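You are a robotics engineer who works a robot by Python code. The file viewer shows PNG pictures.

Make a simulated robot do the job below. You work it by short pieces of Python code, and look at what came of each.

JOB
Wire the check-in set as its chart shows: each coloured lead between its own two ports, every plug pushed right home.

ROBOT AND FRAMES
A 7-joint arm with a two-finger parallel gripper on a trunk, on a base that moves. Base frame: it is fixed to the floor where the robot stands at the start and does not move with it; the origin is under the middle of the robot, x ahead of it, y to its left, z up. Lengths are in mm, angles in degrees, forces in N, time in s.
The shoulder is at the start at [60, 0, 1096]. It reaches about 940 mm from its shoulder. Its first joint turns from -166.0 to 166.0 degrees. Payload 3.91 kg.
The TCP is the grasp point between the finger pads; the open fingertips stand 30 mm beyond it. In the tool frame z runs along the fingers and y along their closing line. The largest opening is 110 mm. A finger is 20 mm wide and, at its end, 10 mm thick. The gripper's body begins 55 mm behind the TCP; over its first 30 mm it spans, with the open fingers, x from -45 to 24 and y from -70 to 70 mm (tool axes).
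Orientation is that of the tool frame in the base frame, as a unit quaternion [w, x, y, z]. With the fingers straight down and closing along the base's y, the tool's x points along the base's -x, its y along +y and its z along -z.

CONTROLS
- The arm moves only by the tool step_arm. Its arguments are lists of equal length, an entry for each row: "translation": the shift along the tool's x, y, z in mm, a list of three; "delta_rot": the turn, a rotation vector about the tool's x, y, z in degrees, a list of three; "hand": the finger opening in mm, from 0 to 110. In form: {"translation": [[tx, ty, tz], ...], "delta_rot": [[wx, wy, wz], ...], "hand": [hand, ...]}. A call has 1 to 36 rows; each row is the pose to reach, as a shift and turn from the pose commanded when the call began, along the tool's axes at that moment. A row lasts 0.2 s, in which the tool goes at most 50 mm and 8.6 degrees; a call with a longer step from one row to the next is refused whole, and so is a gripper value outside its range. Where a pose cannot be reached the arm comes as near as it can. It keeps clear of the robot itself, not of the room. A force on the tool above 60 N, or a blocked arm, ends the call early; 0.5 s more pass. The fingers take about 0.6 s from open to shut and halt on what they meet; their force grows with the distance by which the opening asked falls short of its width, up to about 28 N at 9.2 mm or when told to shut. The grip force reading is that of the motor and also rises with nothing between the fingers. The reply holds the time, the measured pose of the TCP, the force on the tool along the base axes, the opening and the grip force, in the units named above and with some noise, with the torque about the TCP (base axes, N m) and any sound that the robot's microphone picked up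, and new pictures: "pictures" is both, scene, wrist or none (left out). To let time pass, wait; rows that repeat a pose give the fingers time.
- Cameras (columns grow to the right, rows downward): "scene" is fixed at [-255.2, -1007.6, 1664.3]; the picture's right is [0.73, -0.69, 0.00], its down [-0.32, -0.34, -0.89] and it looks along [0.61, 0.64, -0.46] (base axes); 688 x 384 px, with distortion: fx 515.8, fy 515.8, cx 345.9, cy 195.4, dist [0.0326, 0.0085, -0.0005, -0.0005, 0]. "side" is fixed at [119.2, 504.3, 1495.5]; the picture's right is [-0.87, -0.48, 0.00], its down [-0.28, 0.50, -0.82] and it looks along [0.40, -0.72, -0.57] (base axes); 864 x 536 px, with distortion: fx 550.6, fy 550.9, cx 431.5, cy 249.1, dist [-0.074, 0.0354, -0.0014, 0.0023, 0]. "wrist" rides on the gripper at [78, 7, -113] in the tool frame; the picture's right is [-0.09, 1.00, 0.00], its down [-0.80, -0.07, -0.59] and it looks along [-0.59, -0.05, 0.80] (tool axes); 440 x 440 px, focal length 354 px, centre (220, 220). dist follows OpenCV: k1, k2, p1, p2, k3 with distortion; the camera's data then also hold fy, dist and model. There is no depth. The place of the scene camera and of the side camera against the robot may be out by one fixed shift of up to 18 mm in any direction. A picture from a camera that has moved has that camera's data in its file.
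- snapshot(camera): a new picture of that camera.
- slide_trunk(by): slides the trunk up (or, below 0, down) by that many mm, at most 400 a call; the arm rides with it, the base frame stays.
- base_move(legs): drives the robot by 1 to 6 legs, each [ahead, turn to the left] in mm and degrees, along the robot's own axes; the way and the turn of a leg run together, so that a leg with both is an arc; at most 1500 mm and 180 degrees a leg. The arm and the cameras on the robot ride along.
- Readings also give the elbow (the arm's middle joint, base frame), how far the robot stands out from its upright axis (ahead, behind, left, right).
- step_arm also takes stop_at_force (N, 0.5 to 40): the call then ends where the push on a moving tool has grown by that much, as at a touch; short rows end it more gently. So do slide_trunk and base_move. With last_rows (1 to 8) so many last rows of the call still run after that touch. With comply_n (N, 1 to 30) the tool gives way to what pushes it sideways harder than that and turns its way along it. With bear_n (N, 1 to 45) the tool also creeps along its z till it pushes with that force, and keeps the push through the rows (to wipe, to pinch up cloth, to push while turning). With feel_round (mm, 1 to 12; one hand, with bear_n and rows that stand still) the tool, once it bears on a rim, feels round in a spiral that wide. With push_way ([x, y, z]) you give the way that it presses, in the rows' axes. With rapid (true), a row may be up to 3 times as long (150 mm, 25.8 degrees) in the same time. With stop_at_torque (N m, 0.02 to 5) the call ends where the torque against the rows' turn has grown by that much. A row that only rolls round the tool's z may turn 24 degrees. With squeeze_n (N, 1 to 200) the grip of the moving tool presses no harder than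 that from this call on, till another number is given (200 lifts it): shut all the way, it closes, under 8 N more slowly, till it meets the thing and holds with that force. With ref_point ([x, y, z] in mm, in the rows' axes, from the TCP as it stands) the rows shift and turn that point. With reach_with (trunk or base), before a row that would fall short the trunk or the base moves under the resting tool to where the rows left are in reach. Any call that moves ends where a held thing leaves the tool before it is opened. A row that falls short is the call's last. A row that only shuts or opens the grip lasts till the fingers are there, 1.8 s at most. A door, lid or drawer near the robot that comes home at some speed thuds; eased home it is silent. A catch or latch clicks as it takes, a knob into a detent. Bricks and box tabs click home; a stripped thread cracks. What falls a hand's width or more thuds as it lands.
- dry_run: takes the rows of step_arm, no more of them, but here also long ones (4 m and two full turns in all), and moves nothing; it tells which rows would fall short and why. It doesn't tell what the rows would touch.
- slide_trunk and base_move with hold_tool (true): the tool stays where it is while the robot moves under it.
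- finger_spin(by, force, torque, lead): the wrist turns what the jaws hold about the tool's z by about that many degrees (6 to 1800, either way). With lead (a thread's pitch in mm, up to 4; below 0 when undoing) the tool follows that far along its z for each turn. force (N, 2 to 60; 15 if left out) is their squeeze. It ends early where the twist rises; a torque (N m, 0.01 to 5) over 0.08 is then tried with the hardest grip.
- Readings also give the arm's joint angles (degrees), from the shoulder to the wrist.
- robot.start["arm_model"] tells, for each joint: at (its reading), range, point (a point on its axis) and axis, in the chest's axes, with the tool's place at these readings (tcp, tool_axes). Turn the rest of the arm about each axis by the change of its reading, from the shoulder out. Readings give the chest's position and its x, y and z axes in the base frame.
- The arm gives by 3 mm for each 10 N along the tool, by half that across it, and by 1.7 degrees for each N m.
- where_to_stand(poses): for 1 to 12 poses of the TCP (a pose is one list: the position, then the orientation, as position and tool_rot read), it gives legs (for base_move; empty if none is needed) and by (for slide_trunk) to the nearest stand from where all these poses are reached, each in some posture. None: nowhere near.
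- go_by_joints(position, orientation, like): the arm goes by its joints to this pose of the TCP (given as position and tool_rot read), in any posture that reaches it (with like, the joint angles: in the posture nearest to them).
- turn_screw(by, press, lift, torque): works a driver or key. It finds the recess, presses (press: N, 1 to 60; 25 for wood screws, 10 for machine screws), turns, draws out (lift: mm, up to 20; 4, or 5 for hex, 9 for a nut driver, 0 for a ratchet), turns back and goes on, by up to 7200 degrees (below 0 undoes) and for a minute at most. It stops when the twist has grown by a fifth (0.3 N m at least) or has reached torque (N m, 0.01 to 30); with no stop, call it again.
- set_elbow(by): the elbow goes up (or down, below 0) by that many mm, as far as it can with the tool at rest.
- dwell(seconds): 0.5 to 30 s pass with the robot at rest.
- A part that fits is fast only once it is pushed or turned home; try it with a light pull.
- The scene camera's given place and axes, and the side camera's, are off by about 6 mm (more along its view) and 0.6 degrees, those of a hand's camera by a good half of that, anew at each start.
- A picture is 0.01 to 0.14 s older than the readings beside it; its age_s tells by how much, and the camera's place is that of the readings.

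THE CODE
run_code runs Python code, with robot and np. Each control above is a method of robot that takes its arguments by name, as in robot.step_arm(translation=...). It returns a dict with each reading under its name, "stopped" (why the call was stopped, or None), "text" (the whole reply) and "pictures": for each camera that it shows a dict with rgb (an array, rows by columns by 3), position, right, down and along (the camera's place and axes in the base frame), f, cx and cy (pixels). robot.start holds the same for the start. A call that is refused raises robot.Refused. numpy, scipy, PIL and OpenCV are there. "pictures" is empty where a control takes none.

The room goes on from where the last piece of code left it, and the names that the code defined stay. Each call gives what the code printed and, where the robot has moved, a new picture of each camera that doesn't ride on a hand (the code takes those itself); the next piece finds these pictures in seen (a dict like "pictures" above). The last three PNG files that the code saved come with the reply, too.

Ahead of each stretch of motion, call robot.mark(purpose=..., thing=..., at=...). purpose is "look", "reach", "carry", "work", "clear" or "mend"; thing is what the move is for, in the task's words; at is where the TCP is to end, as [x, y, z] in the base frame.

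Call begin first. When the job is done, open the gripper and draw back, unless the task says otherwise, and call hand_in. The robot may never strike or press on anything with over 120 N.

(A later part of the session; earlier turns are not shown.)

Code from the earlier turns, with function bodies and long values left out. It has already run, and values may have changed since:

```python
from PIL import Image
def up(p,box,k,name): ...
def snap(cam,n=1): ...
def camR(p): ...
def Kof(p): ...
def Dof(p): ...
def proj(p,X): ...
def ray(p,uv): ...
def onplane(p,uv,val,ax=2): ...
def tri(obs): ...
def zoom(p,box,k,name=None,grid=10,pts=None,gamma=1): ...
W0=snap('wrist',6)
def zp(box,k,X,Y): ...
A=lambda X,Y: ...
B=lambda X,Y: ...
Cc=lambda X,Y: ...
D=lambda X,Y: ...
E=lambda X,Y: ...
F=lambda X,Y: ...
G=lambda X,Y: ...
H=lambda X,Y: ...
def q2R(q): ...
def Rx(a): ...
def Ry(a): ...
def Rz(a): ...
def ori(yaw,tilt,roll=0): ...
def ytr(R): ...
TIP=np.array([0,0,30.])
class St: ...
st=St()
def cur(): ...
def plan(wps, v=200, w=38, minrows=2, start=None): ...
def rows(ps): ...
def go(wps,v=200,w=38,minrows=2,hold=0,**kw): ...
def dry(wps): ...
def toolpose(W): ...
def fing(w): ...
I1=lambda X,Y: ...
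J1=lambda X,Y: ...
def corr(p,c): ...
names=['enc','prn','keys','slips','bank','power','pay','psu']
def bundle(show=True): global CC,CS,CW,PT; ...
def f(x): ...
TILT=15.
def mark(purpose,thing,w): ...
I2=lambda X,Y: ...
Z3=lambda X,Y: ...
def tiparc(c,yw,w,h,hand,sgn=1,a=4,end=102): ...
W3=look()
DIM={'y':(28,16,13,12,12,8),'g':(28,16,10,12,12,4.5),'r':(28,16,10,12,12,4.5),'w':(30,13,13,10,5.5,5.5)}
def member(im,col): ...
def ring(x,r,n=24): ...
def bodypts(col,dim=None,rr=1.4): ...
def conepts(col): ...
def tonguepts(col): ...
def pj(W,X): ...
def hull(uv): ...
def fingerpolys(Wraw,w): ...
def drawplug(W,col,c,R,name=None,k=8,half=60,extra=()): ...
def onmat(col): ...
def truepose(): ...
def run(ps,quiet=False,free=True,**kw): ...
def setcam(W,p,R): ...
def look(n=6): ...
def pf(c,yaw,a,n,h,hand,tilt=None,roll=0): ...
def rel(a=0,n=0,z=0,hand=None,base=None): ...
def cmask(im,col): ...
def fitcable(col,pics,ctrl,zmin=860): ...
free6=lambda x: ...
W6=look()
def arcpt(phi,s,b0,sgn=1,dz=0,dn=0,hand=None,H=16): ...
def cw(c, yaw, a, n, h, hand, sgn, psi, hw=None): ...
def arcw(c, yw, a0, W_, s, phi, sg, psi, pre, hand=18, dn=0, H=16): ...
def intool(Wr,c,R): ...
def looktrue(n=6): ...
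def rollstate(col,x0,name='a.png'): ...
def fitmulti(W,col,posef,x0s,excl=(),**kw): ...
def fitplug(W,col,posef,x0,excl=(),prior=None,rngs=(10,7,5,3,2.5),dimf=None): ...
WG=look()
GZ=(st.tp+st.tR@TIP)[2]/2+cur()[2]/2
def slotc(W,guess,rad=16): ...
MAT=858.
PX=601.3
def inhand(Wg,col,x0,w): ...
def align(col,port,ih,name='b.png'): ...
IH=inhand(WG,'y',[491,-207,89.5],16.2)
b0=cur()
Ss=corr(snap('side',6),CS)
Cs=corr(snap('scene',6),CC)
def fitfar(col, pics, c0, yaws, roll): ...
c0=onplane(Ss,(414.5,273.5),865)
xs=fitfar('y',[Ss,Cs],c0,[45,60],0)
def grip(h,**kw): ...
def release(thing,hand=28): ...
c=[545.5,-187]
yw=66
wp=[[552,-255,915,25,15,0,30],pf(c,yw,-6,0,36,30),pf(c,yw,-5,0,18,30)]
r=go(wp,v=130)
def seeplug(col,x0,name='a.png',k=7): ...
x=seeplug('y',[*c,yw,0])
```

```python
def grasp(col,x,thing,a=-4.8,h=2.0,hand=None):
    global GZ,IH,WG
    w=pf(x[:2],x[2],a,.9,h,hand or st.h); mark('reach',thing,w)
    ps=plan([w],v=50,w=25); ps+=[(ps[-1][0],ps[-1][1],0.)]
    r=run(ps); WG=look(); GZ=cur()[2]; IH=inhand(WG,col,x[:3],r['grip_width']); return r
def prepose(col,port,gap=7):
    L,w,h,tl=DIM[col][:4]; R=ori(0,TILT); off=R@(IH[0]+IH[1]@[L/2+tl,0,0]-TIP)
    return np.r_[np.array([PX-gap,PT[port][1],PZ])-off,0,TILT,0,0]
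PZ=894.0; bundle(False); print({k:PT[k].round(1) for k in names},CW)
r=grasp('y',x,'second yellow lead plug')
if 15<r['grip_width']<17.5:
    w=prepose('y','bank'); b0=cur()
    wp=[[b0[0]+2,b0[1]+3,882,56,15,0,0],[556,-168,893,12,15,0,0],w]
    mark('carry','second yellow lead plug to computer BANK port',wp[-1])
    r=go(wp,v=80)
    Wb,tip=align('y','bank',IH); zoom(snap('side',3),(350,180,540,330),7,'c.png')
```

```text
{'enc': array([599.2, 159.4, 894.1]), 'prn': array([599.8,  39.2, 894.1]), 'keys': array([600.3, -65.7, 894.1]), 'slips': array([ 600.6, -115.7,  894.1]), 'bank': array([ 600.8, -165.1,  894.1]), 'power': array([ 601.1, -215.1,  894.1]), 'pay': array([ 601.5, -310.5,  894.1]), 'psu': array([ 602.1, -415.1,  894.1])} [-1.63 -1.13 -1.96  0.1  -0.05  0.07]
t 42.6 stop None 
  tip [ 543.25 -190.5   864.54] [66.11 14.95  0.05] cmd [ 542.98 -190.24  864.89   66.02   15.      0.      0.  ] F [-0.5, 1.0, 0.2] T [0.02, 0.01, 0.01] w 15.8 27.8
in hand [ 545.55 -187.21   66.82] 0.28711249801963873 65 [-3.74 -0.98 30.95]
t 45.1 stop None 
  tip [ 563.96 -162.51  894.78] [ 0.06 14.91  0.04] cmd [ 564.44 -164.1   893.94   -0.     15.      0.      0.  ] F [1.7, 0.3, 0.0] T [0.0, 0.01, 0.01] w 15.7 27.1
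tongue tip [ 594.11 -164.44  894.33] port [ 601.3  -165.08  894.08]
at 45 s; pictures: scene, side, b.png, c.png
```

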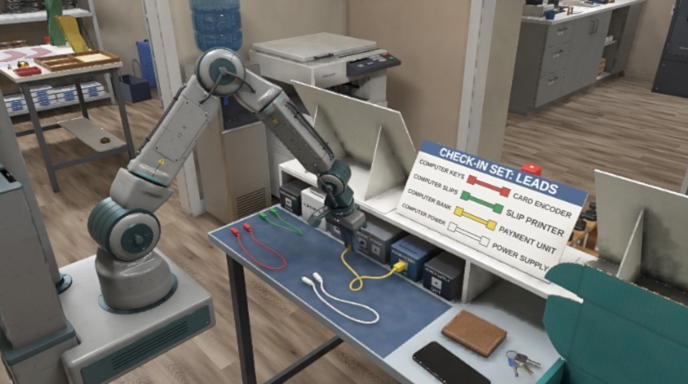

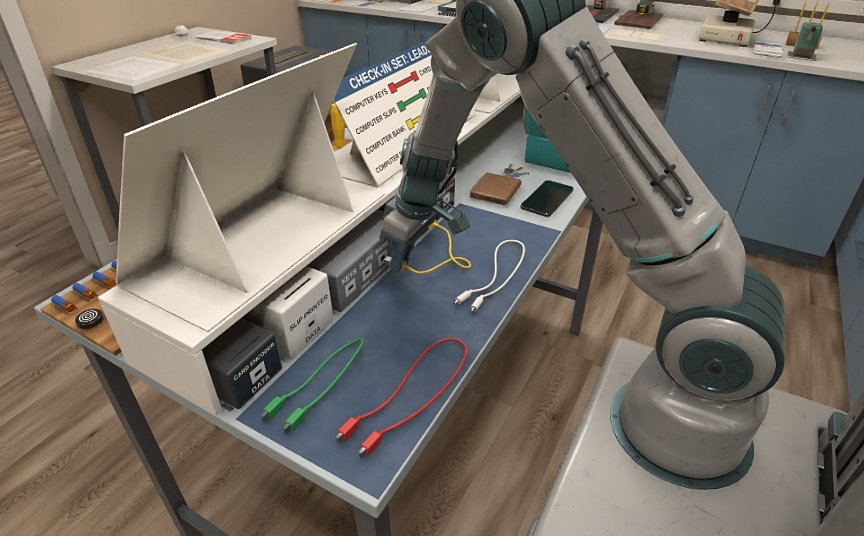

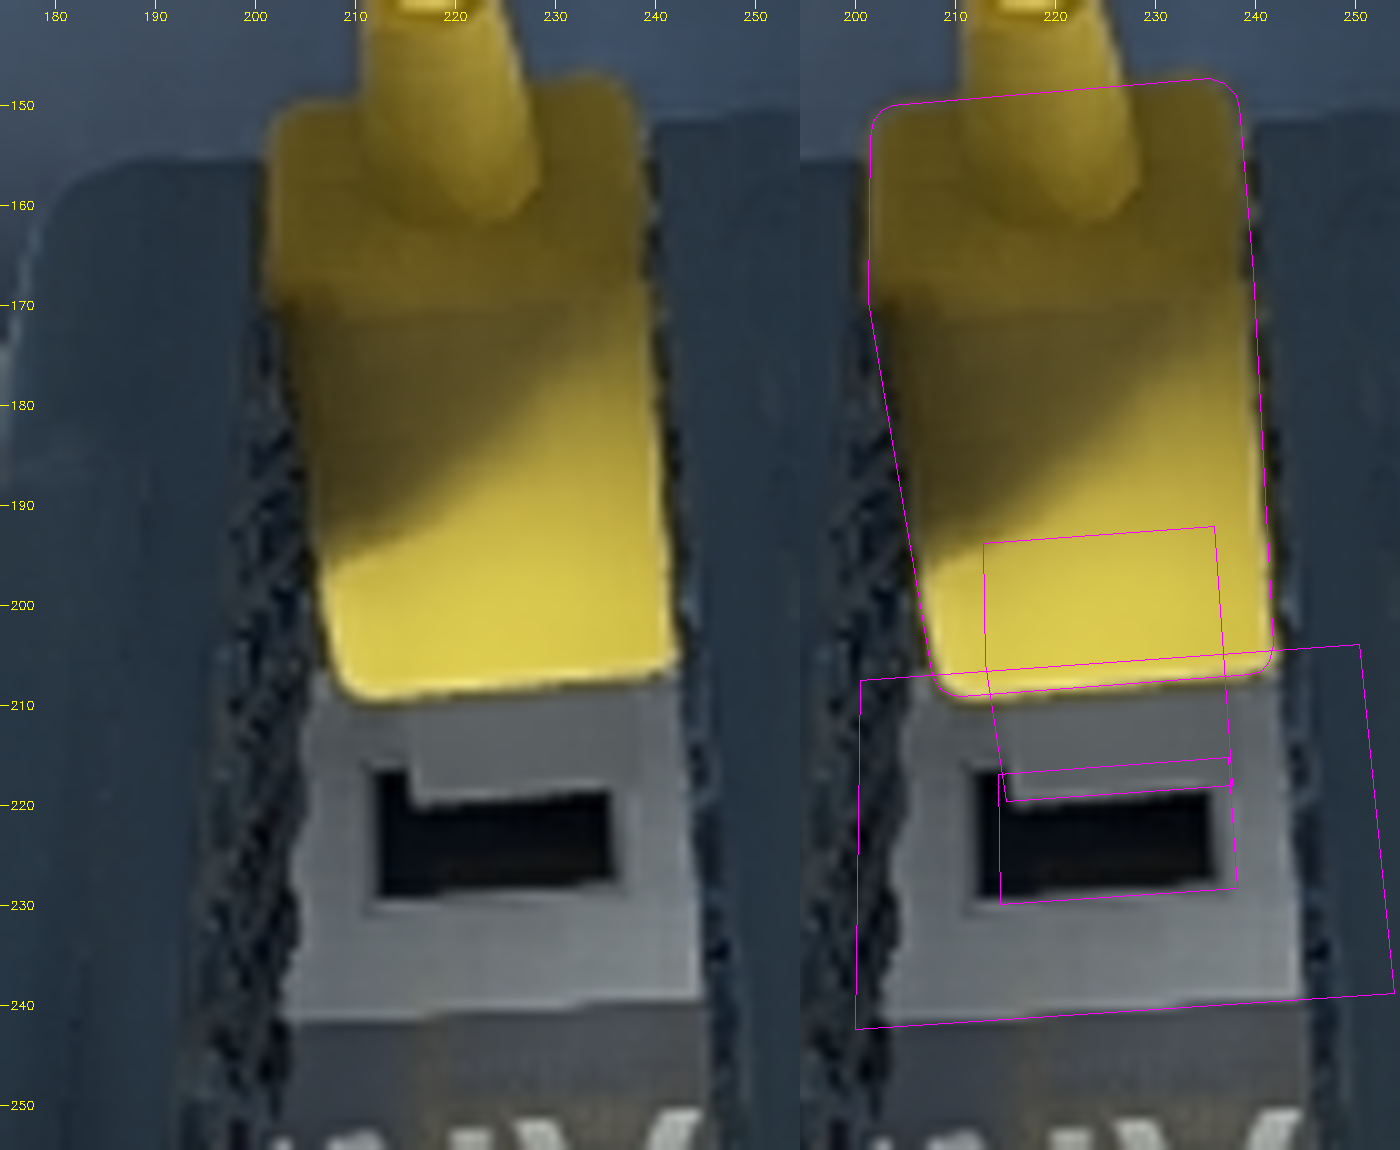

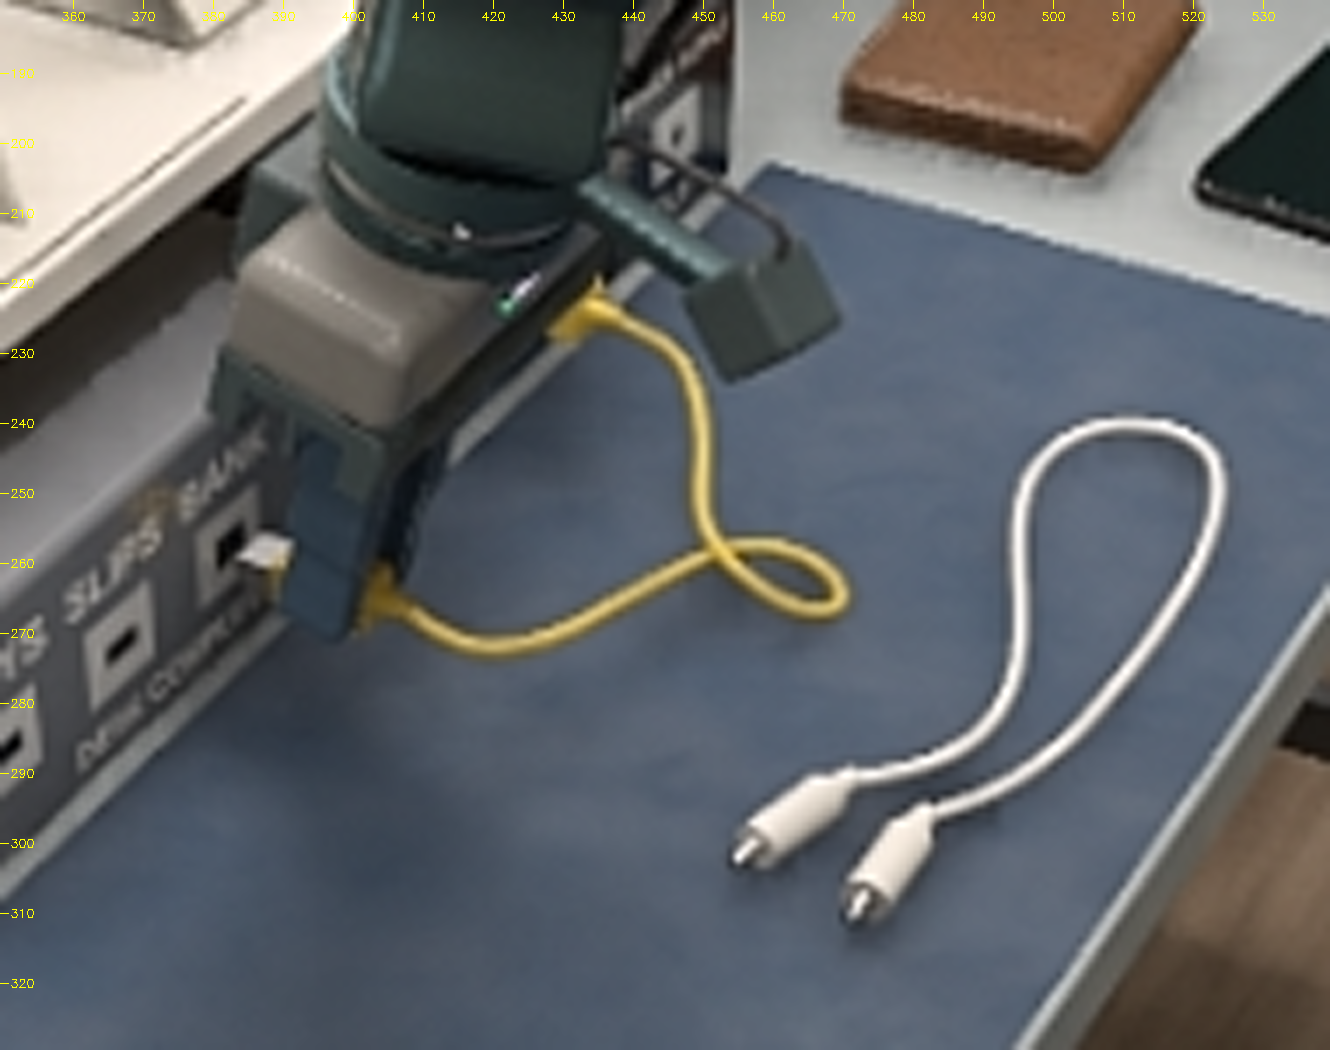

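```python
def insert(col,port,thing,dy,dz,gap=7.,depth=5.,push=21,F=24):
    b0=cur(); wp=[rel(3,dy,dz,base=b0),rel(gap+depth,dy,dz,base=b0)]
    mark('work',thing,rel(gap+DIM[col][3],dy,dz,base=b0))
    r=go(wp,v=16,stop_at_force=8,free=False)
    if r['stopped'] or r['ft_force'][0]<-5.5: print('NOT IN'); align(col,port,IH); return False
    return home(col,port,thing,push,F)
def home(col,port,thing,push=21,F=24):
    f=np.array(st.r['ft_force']); b0=cur(); cy,cz=np.clip(f[1:]*.2,-.8,.8)
    r=go([rel(3,cy,cz,base=b0),rel(push,cy,cz,base=b0)],v=16,stop_at_force=F,free=False)
    if 'heard' not in r: print('NO SNAP'); align(col,port,IH); return False
    align(col,port,IH,'a.png')
    pull(col,port,thing); return True
def pull(col,port,thing):
    mark('work',thing+', light pull',np.r_[st.tp+st.tR@TIP,cur()[3:]])
    r=go([rel(st.tp[0]-st.p[0]-5.5,0,0)],v=18,free=False); align(col,port,IH)
insert('y','bank','second yellow lead plug into computer BANK port',-2.0,-1.0)
```

```text
t 46.2 stop None 
  tip [ 573.12 -164.9   894.01] [ 0.08 14.64  0.09] cmd [ 576.26 -165.47  893.28    0.01   14.98    0.01    0.  ] F [-2.9, 0.2, 0.1] T [-0.01, 0.07, 0.04] w 15.7 28.1
t 48.4 stop stopped in row 8: the force on the tool changed by as much as was asked; the commanded pose now lies on the row's line, as far along as the tool got 
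  tip [ 583.38 -164.35  894.48] [ 0.08 13.94  0.31] cmd [ 597.26 -165.42  893.3     0.01   14.98    0.01    0.  ] F [-7.2, 0.2, 2.7] T [0.02, 0.05, 0.01] w 15.7 28.2
    {'heard': 'snap'}
tongue tip [ 613.76 -165.48  894.66] port [ 601.3  -165.08  894.08]
t 49.3 stop None 
  tip [ 583.15 -165.36  893.81] [ 0.12 15.16  0.03] cmd [ 578.4  -164.51  894.62    0.01   14.98    0.01    0.  ] F [4.2, 0.9, -1.4] T [0.01, -0.09, 0.0] w 15.7 28.0
tongue tip [ 608.26 -165.49  894.66] port [ 601.3  -165.08  894.08]
at 49 s; pictures: scene, side, a.png, b.png
```

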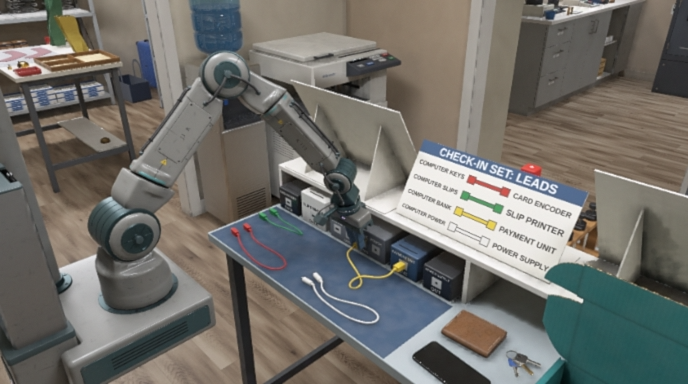

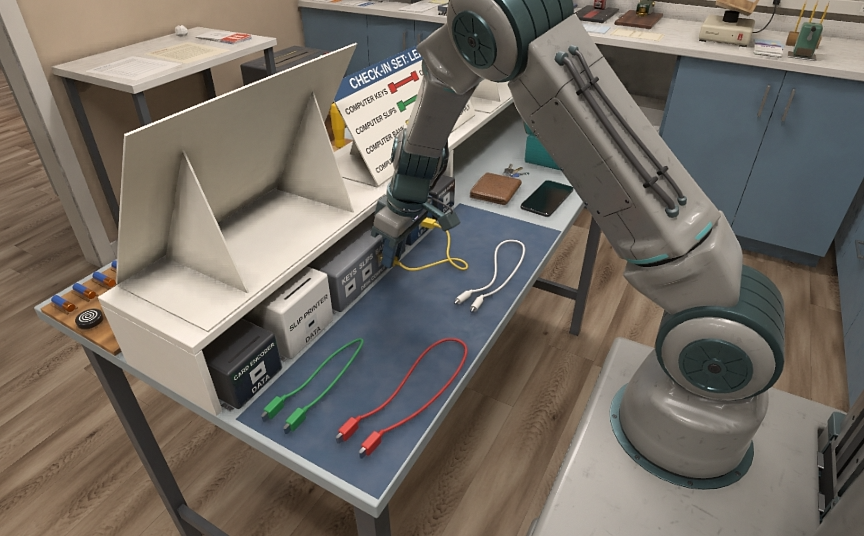

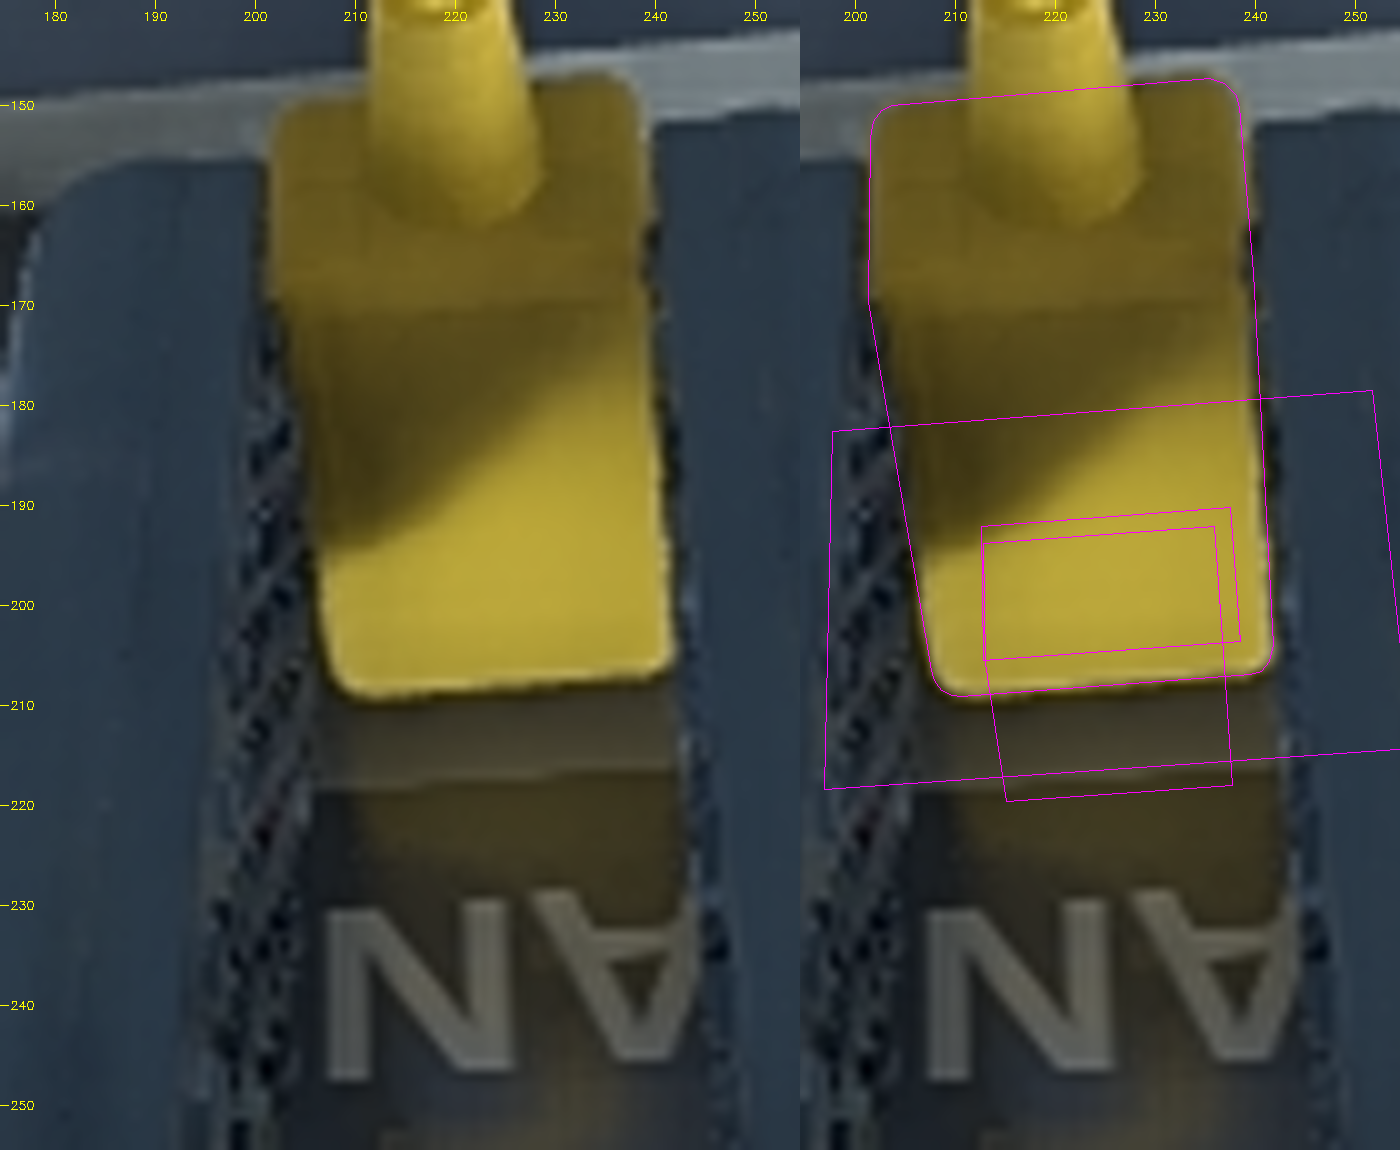

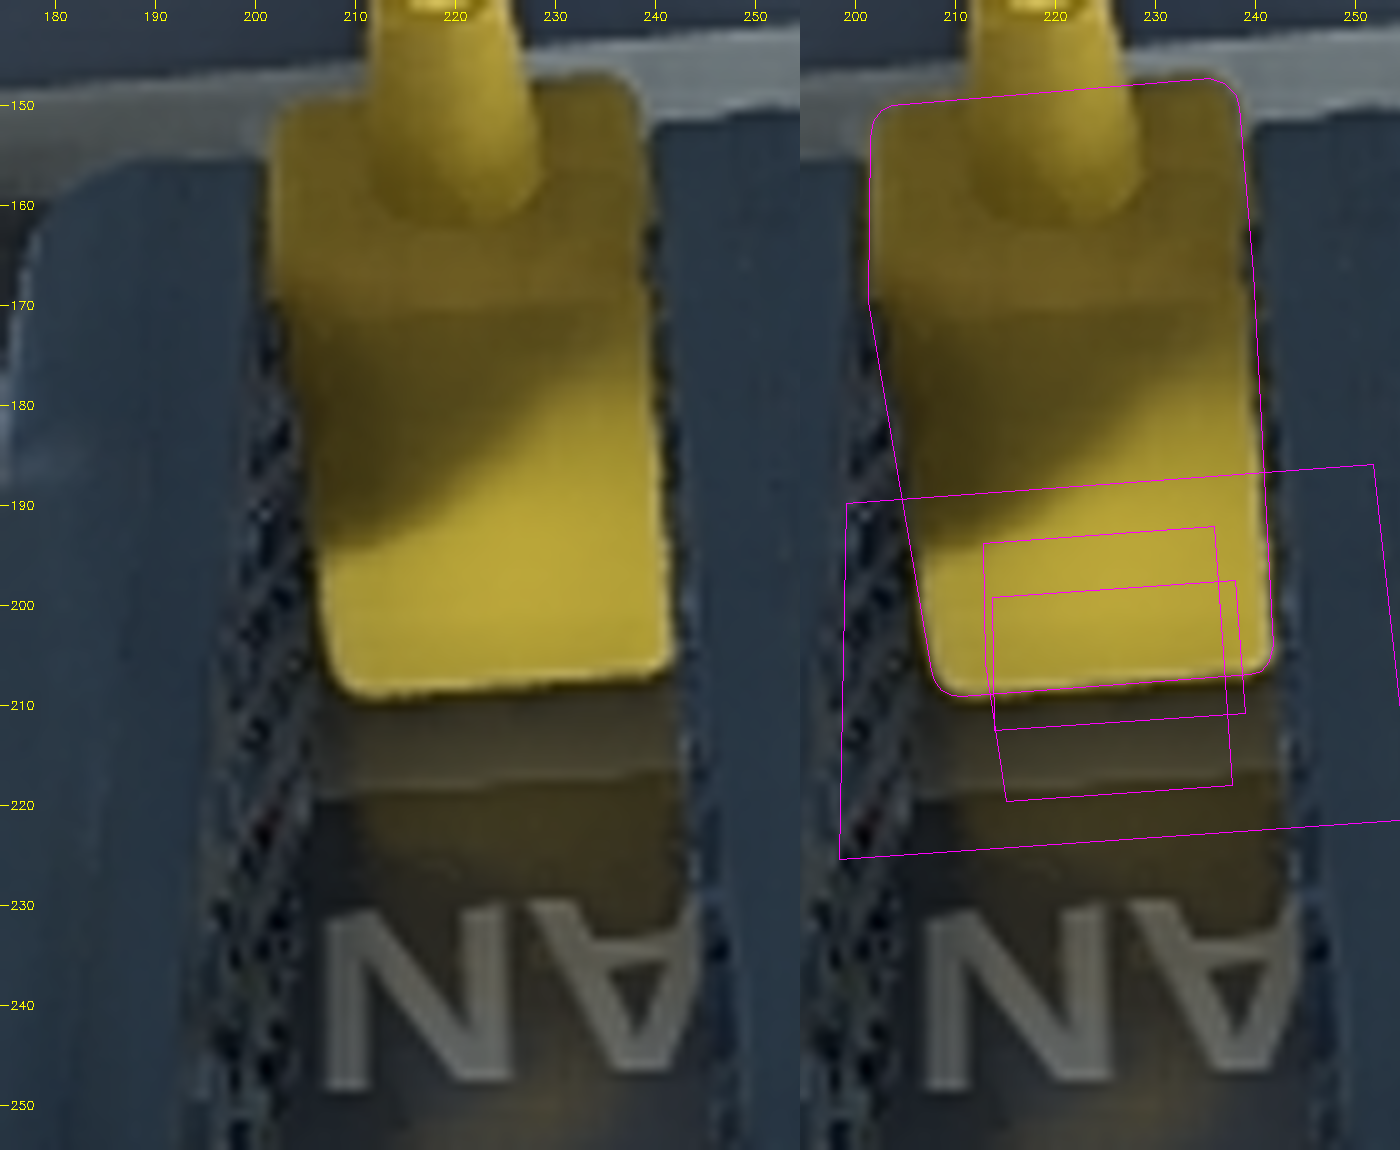

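```python
ims=[]
for Wr,x0 in[(W3,[447,-163,89]),(W3,[406,-165,92]),(W6,[447,-163,89]),(W0,[447,-163,89]),(W0,[406,-165,92])]:
    pf_=lambda x:(np.array([x[0],x[1],MAT+x[4]/2]),Rz(x[2]))
    x,e,n=fitplug(corr(Wr,CW),'w',pf_,x0+[28,13],fingerpolys(Wr,33) if Wr is not W0 else (),dimf=lambda x:(x[3],x[4],x[4]),rngs=(6,4,3,2)); print(x,e,n)
DIM['w']=(27.4,13,13,10,5.5,5.5)
Ss=corr(snap('side',6),CS); Cs=corr(snap('scene',6),CC)
xs1=fitfar('w',[Ss,Cs],onplane(Ss,(463.5,295.5),864.5),[70,80],0); xs2=fitfar('w',[Ss,Cs],[406,-165],[85,92],0)
a=np.hstack([drawplug(P,'w',*onmat('w')([*x,0]),k=14,half=22,extra=[onmat('w')([*y,0])[0]+bodypts('w')@Rz(y[2]).T]) for P,x,y in zip([Ss,Cs],xs1,xs2)]); Image.fromarray(a).save('a.png')
drawplug(corr(W0,CW),'w',*pf_(x),'b.png',k=16,half=25)
```

```text
[ 448.1  -163.04   92.65   28.25   12.21] 0.19349383461733793 50
[ 408.97 -165.3    92.92   28.49   12.39] 0.19557143361829604 77
[ 448.69 -162.23   92.85   28.98   12.54] 0.16021699368686418 65
[  1707.4  -84637.38     90.85 168996.28     10.45] 0.8731563887043732 339
[ 407.48 -166.18   89.18   30.63   11.38] 0.4178061279822216 43
[ 435.16 -178.59   73.45] 0.4848376652830032 20
[ 436.5  -169.01   77.85] 0.17884461457353756 13
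[ 407.67 -166.62   93.72] 0.3770709412897471 22
[ 407.84 -162.75   91.56] 0.3927099092594253 15
at 49 s; pictures: a.png, b.png
```

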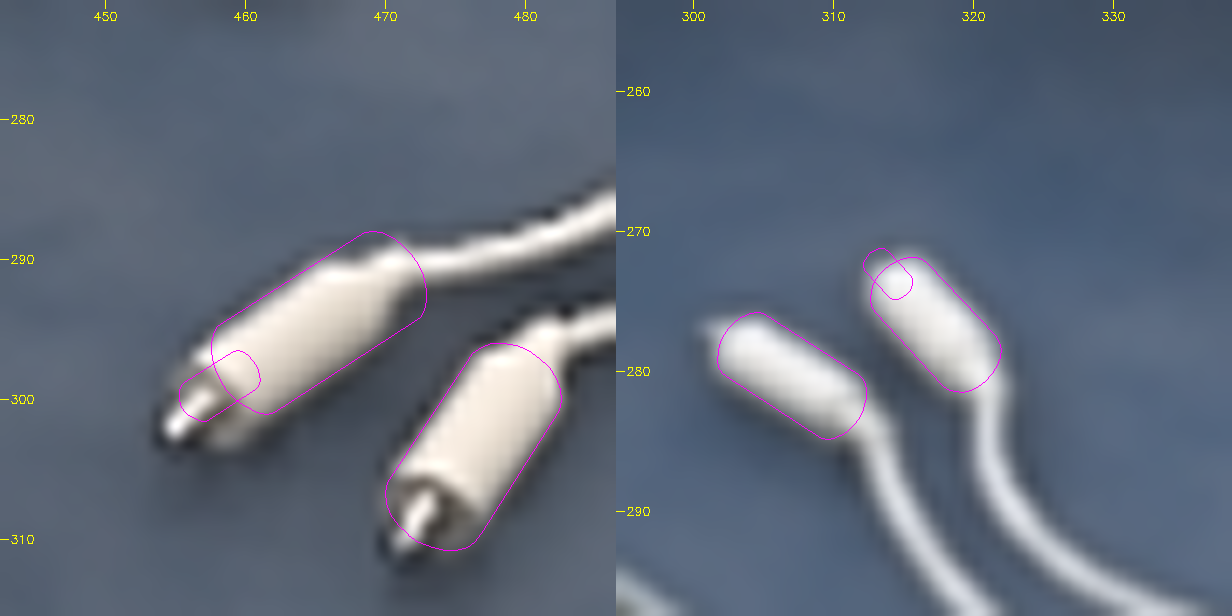

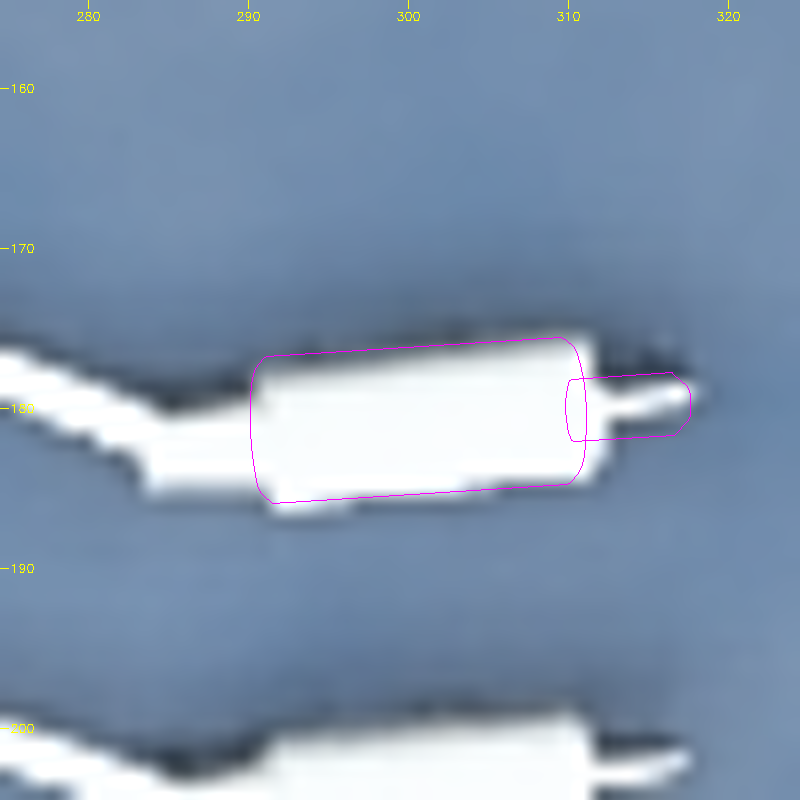

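```python
DIM['w']=(28.3,12.3,12.3,10,5.5,5.5)
def release(thing,hand=28):
    st.p=st.p+.3*(st.tp-st.p); w=rel(-6,0,20,hand); mark('clear',thing,w)
    s0=cur(); s0[6]=hand
    return run([(st.p.copy(),st.R.copy(),float(hand))]+plan([w],v=90,start=s0))
release('second yellow lead plug',28)
c=[436.3,-172]; yw=75
wp=[[520,-168,918,22,15,0,24],pf(c,yw,-6,-1,36,19),pf(c,yw,-5,0,18,19)]
mark('reach','white lead plug',wp[-1])
r=go(wp,v=130)
x=seeplug('w',[*c,yw,0]); zoom(st.W,(0,0,440,300),3,'b.png',grid=20)
print(fitplug(corr(st.W,CW),'w',lambda x:onmat('w')([*x,0]),[408.5,-165,92],fingerpolys(st.W,19)))
zoom(snap('side',3),(350,180,540,330),7,'c.png')
```

```text
t 51.1 stop None 
  tip [ 573.96 -165.04  912.45] [ 0.14 15.05 -0.01] cmd [ 573.8  -164.78  914.37    0.01   14.98    0.01   28.  ] F [0.3, 0.1, 0.1] T [-0.02, 0.0, -0.01] w 27.8 0.1
t 54.4 stop None 
  tip [ 436.03 -177.82  880.93] [75.1  15.03  0.04] cmd [ 435.01 -176.83  880.89   75.     15.      0.     19.  ] F [-0.5, 0.4, -0.1] T [-0.01, 0.02, 0.0] w 19.0 0.1
plug [ 436.33 -167.38   77.04   -0.05] 0.22045588650275447 80
(array([ 407.22, -162.79,   92.24]), 0.21641729664380255, 73)
at 54 s; pictures: scene, side, a.png, b.png, c.png
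```

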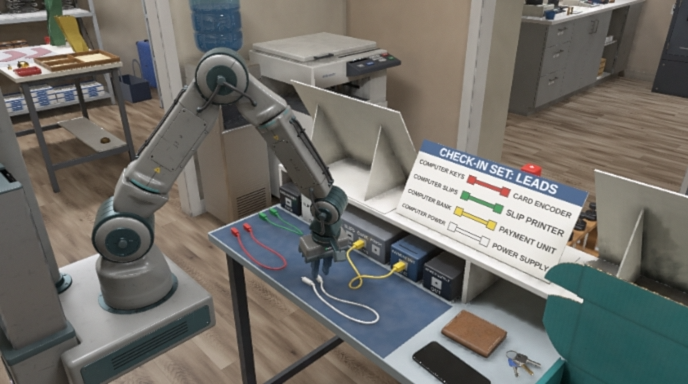

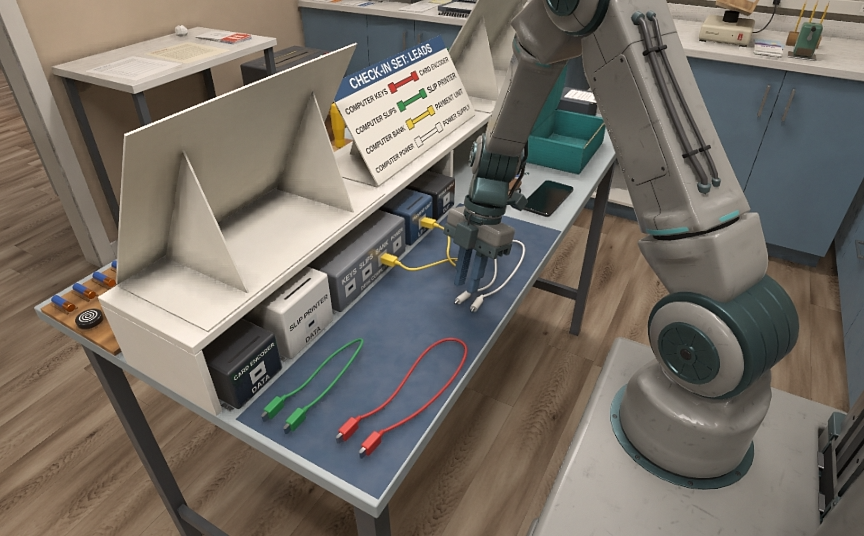

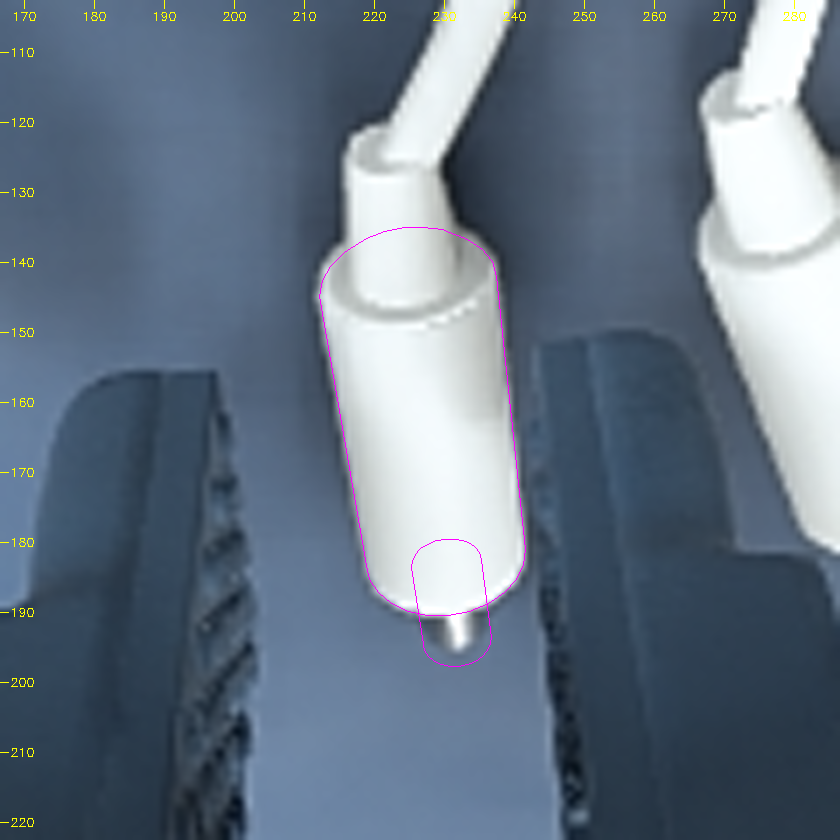

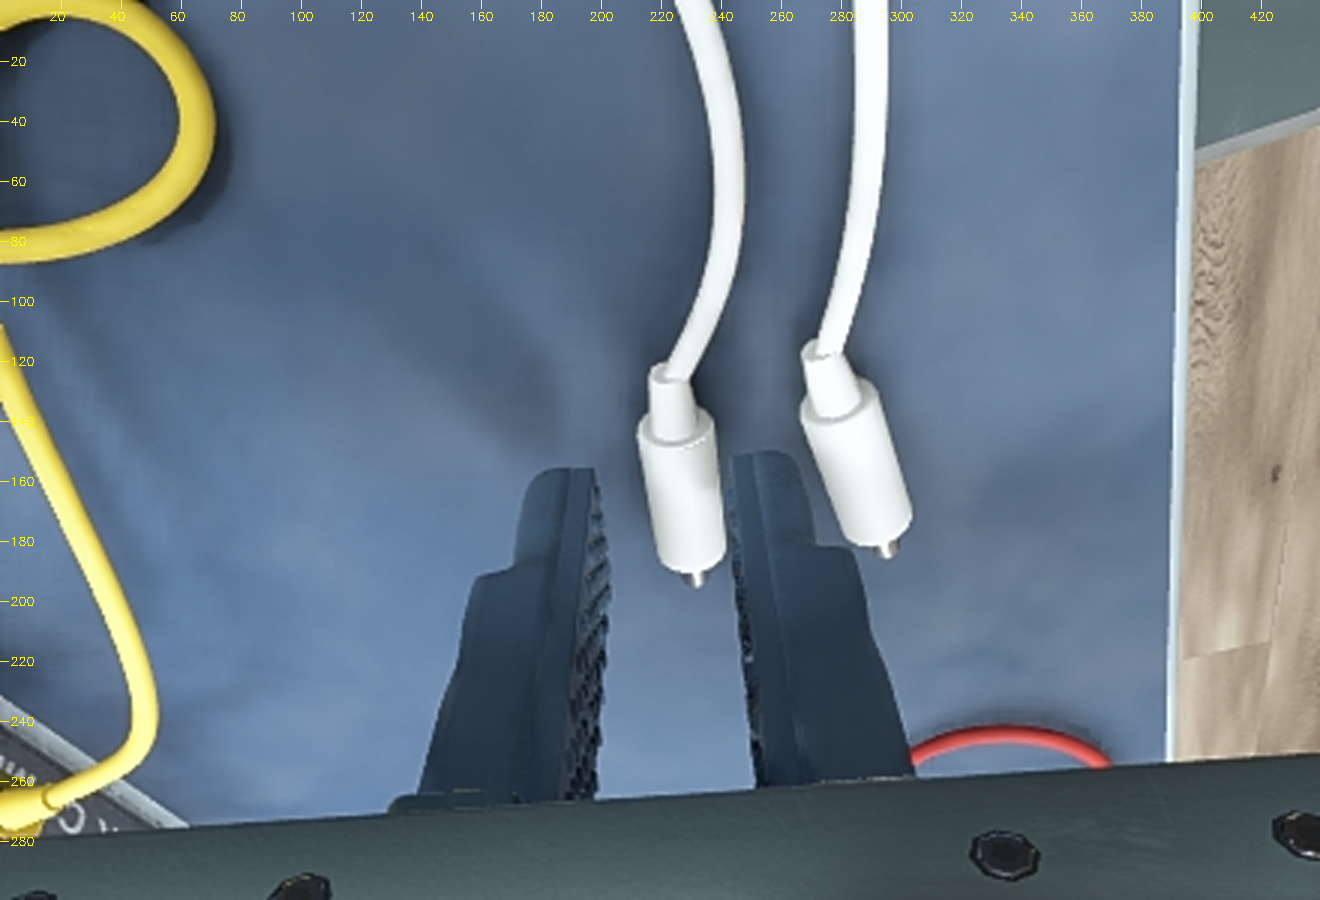

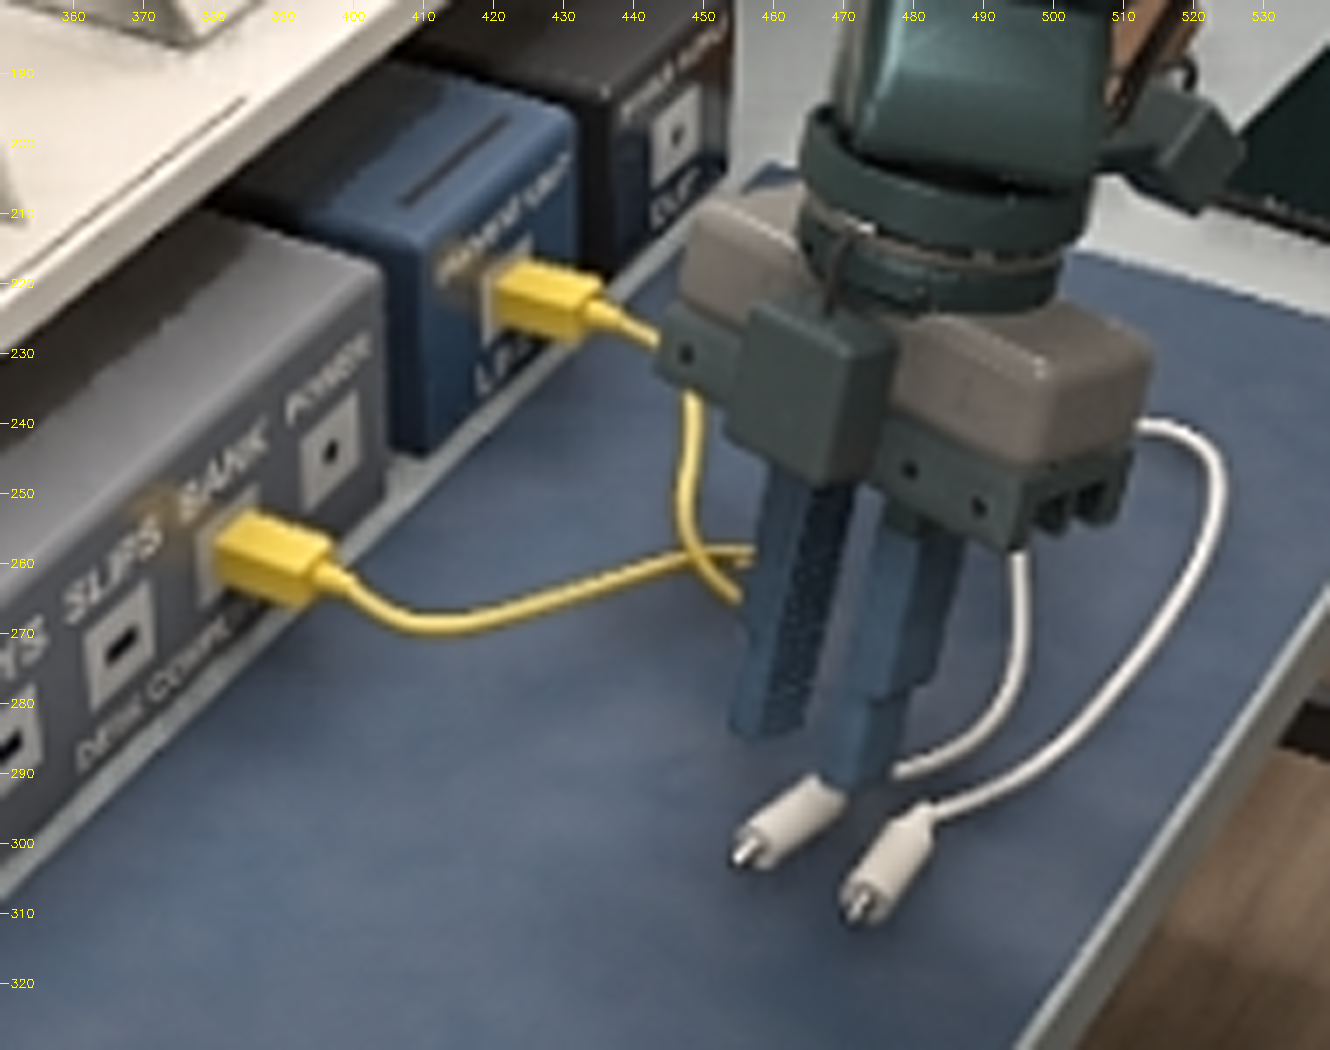

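```python
r=grasp('w',x,'white lead plug',a=-5,h=.7)
if 10<r['grip_width']<13.5:
    w=prepose('w','psu'); b0=cur()
    wp=[[b0[0]+12,b0[1]-5,895,70,15,0,0],[490,-235,920,50,15,0,0],[528,-330,918,25,15,0,0],[550,-402,899,3,15,0,0],w]
    mark('carry','white lead plug to power supply port',wp[-1])
    r=go(wp,v=120)
    Wb,tip=align('w','psu',IH); zoom(snap('side',3),(370,160,560,330),7,'c.png')
```

```text
t 55.8 stop None 
  tip [ 434.69 -172.16  862.92] [76.87 15.07  0.06] cmd [ 434.33 -172.05  863.59   77.04   15.      0.      0.  ] F [-0.4, -0.8, 1.2] T [0.0, 0.0, 0.03] w 11.2 27.9
in hand [ 436.3  -167.56   76.84] 0.22144762486941244 20 [-4.88 -0.76 30.45]
t 59.1 stop None 
  tip [ 564.96 -414.43  894.59] [ 0.02 15.17 -0.11] cmd [ 565.32 -414.35  893.17   -0.     15.      0.      0.  ] F [-0.2, 1.0, -0.8] T [0.0, 0.03, 0.0] w 11.2 28.5
tongue tip [ 594.14 -415.13  894.58] port [ 601.3  -415.11  894.08]
at 59 s; pictures: scene, side, b.png, c.png
```

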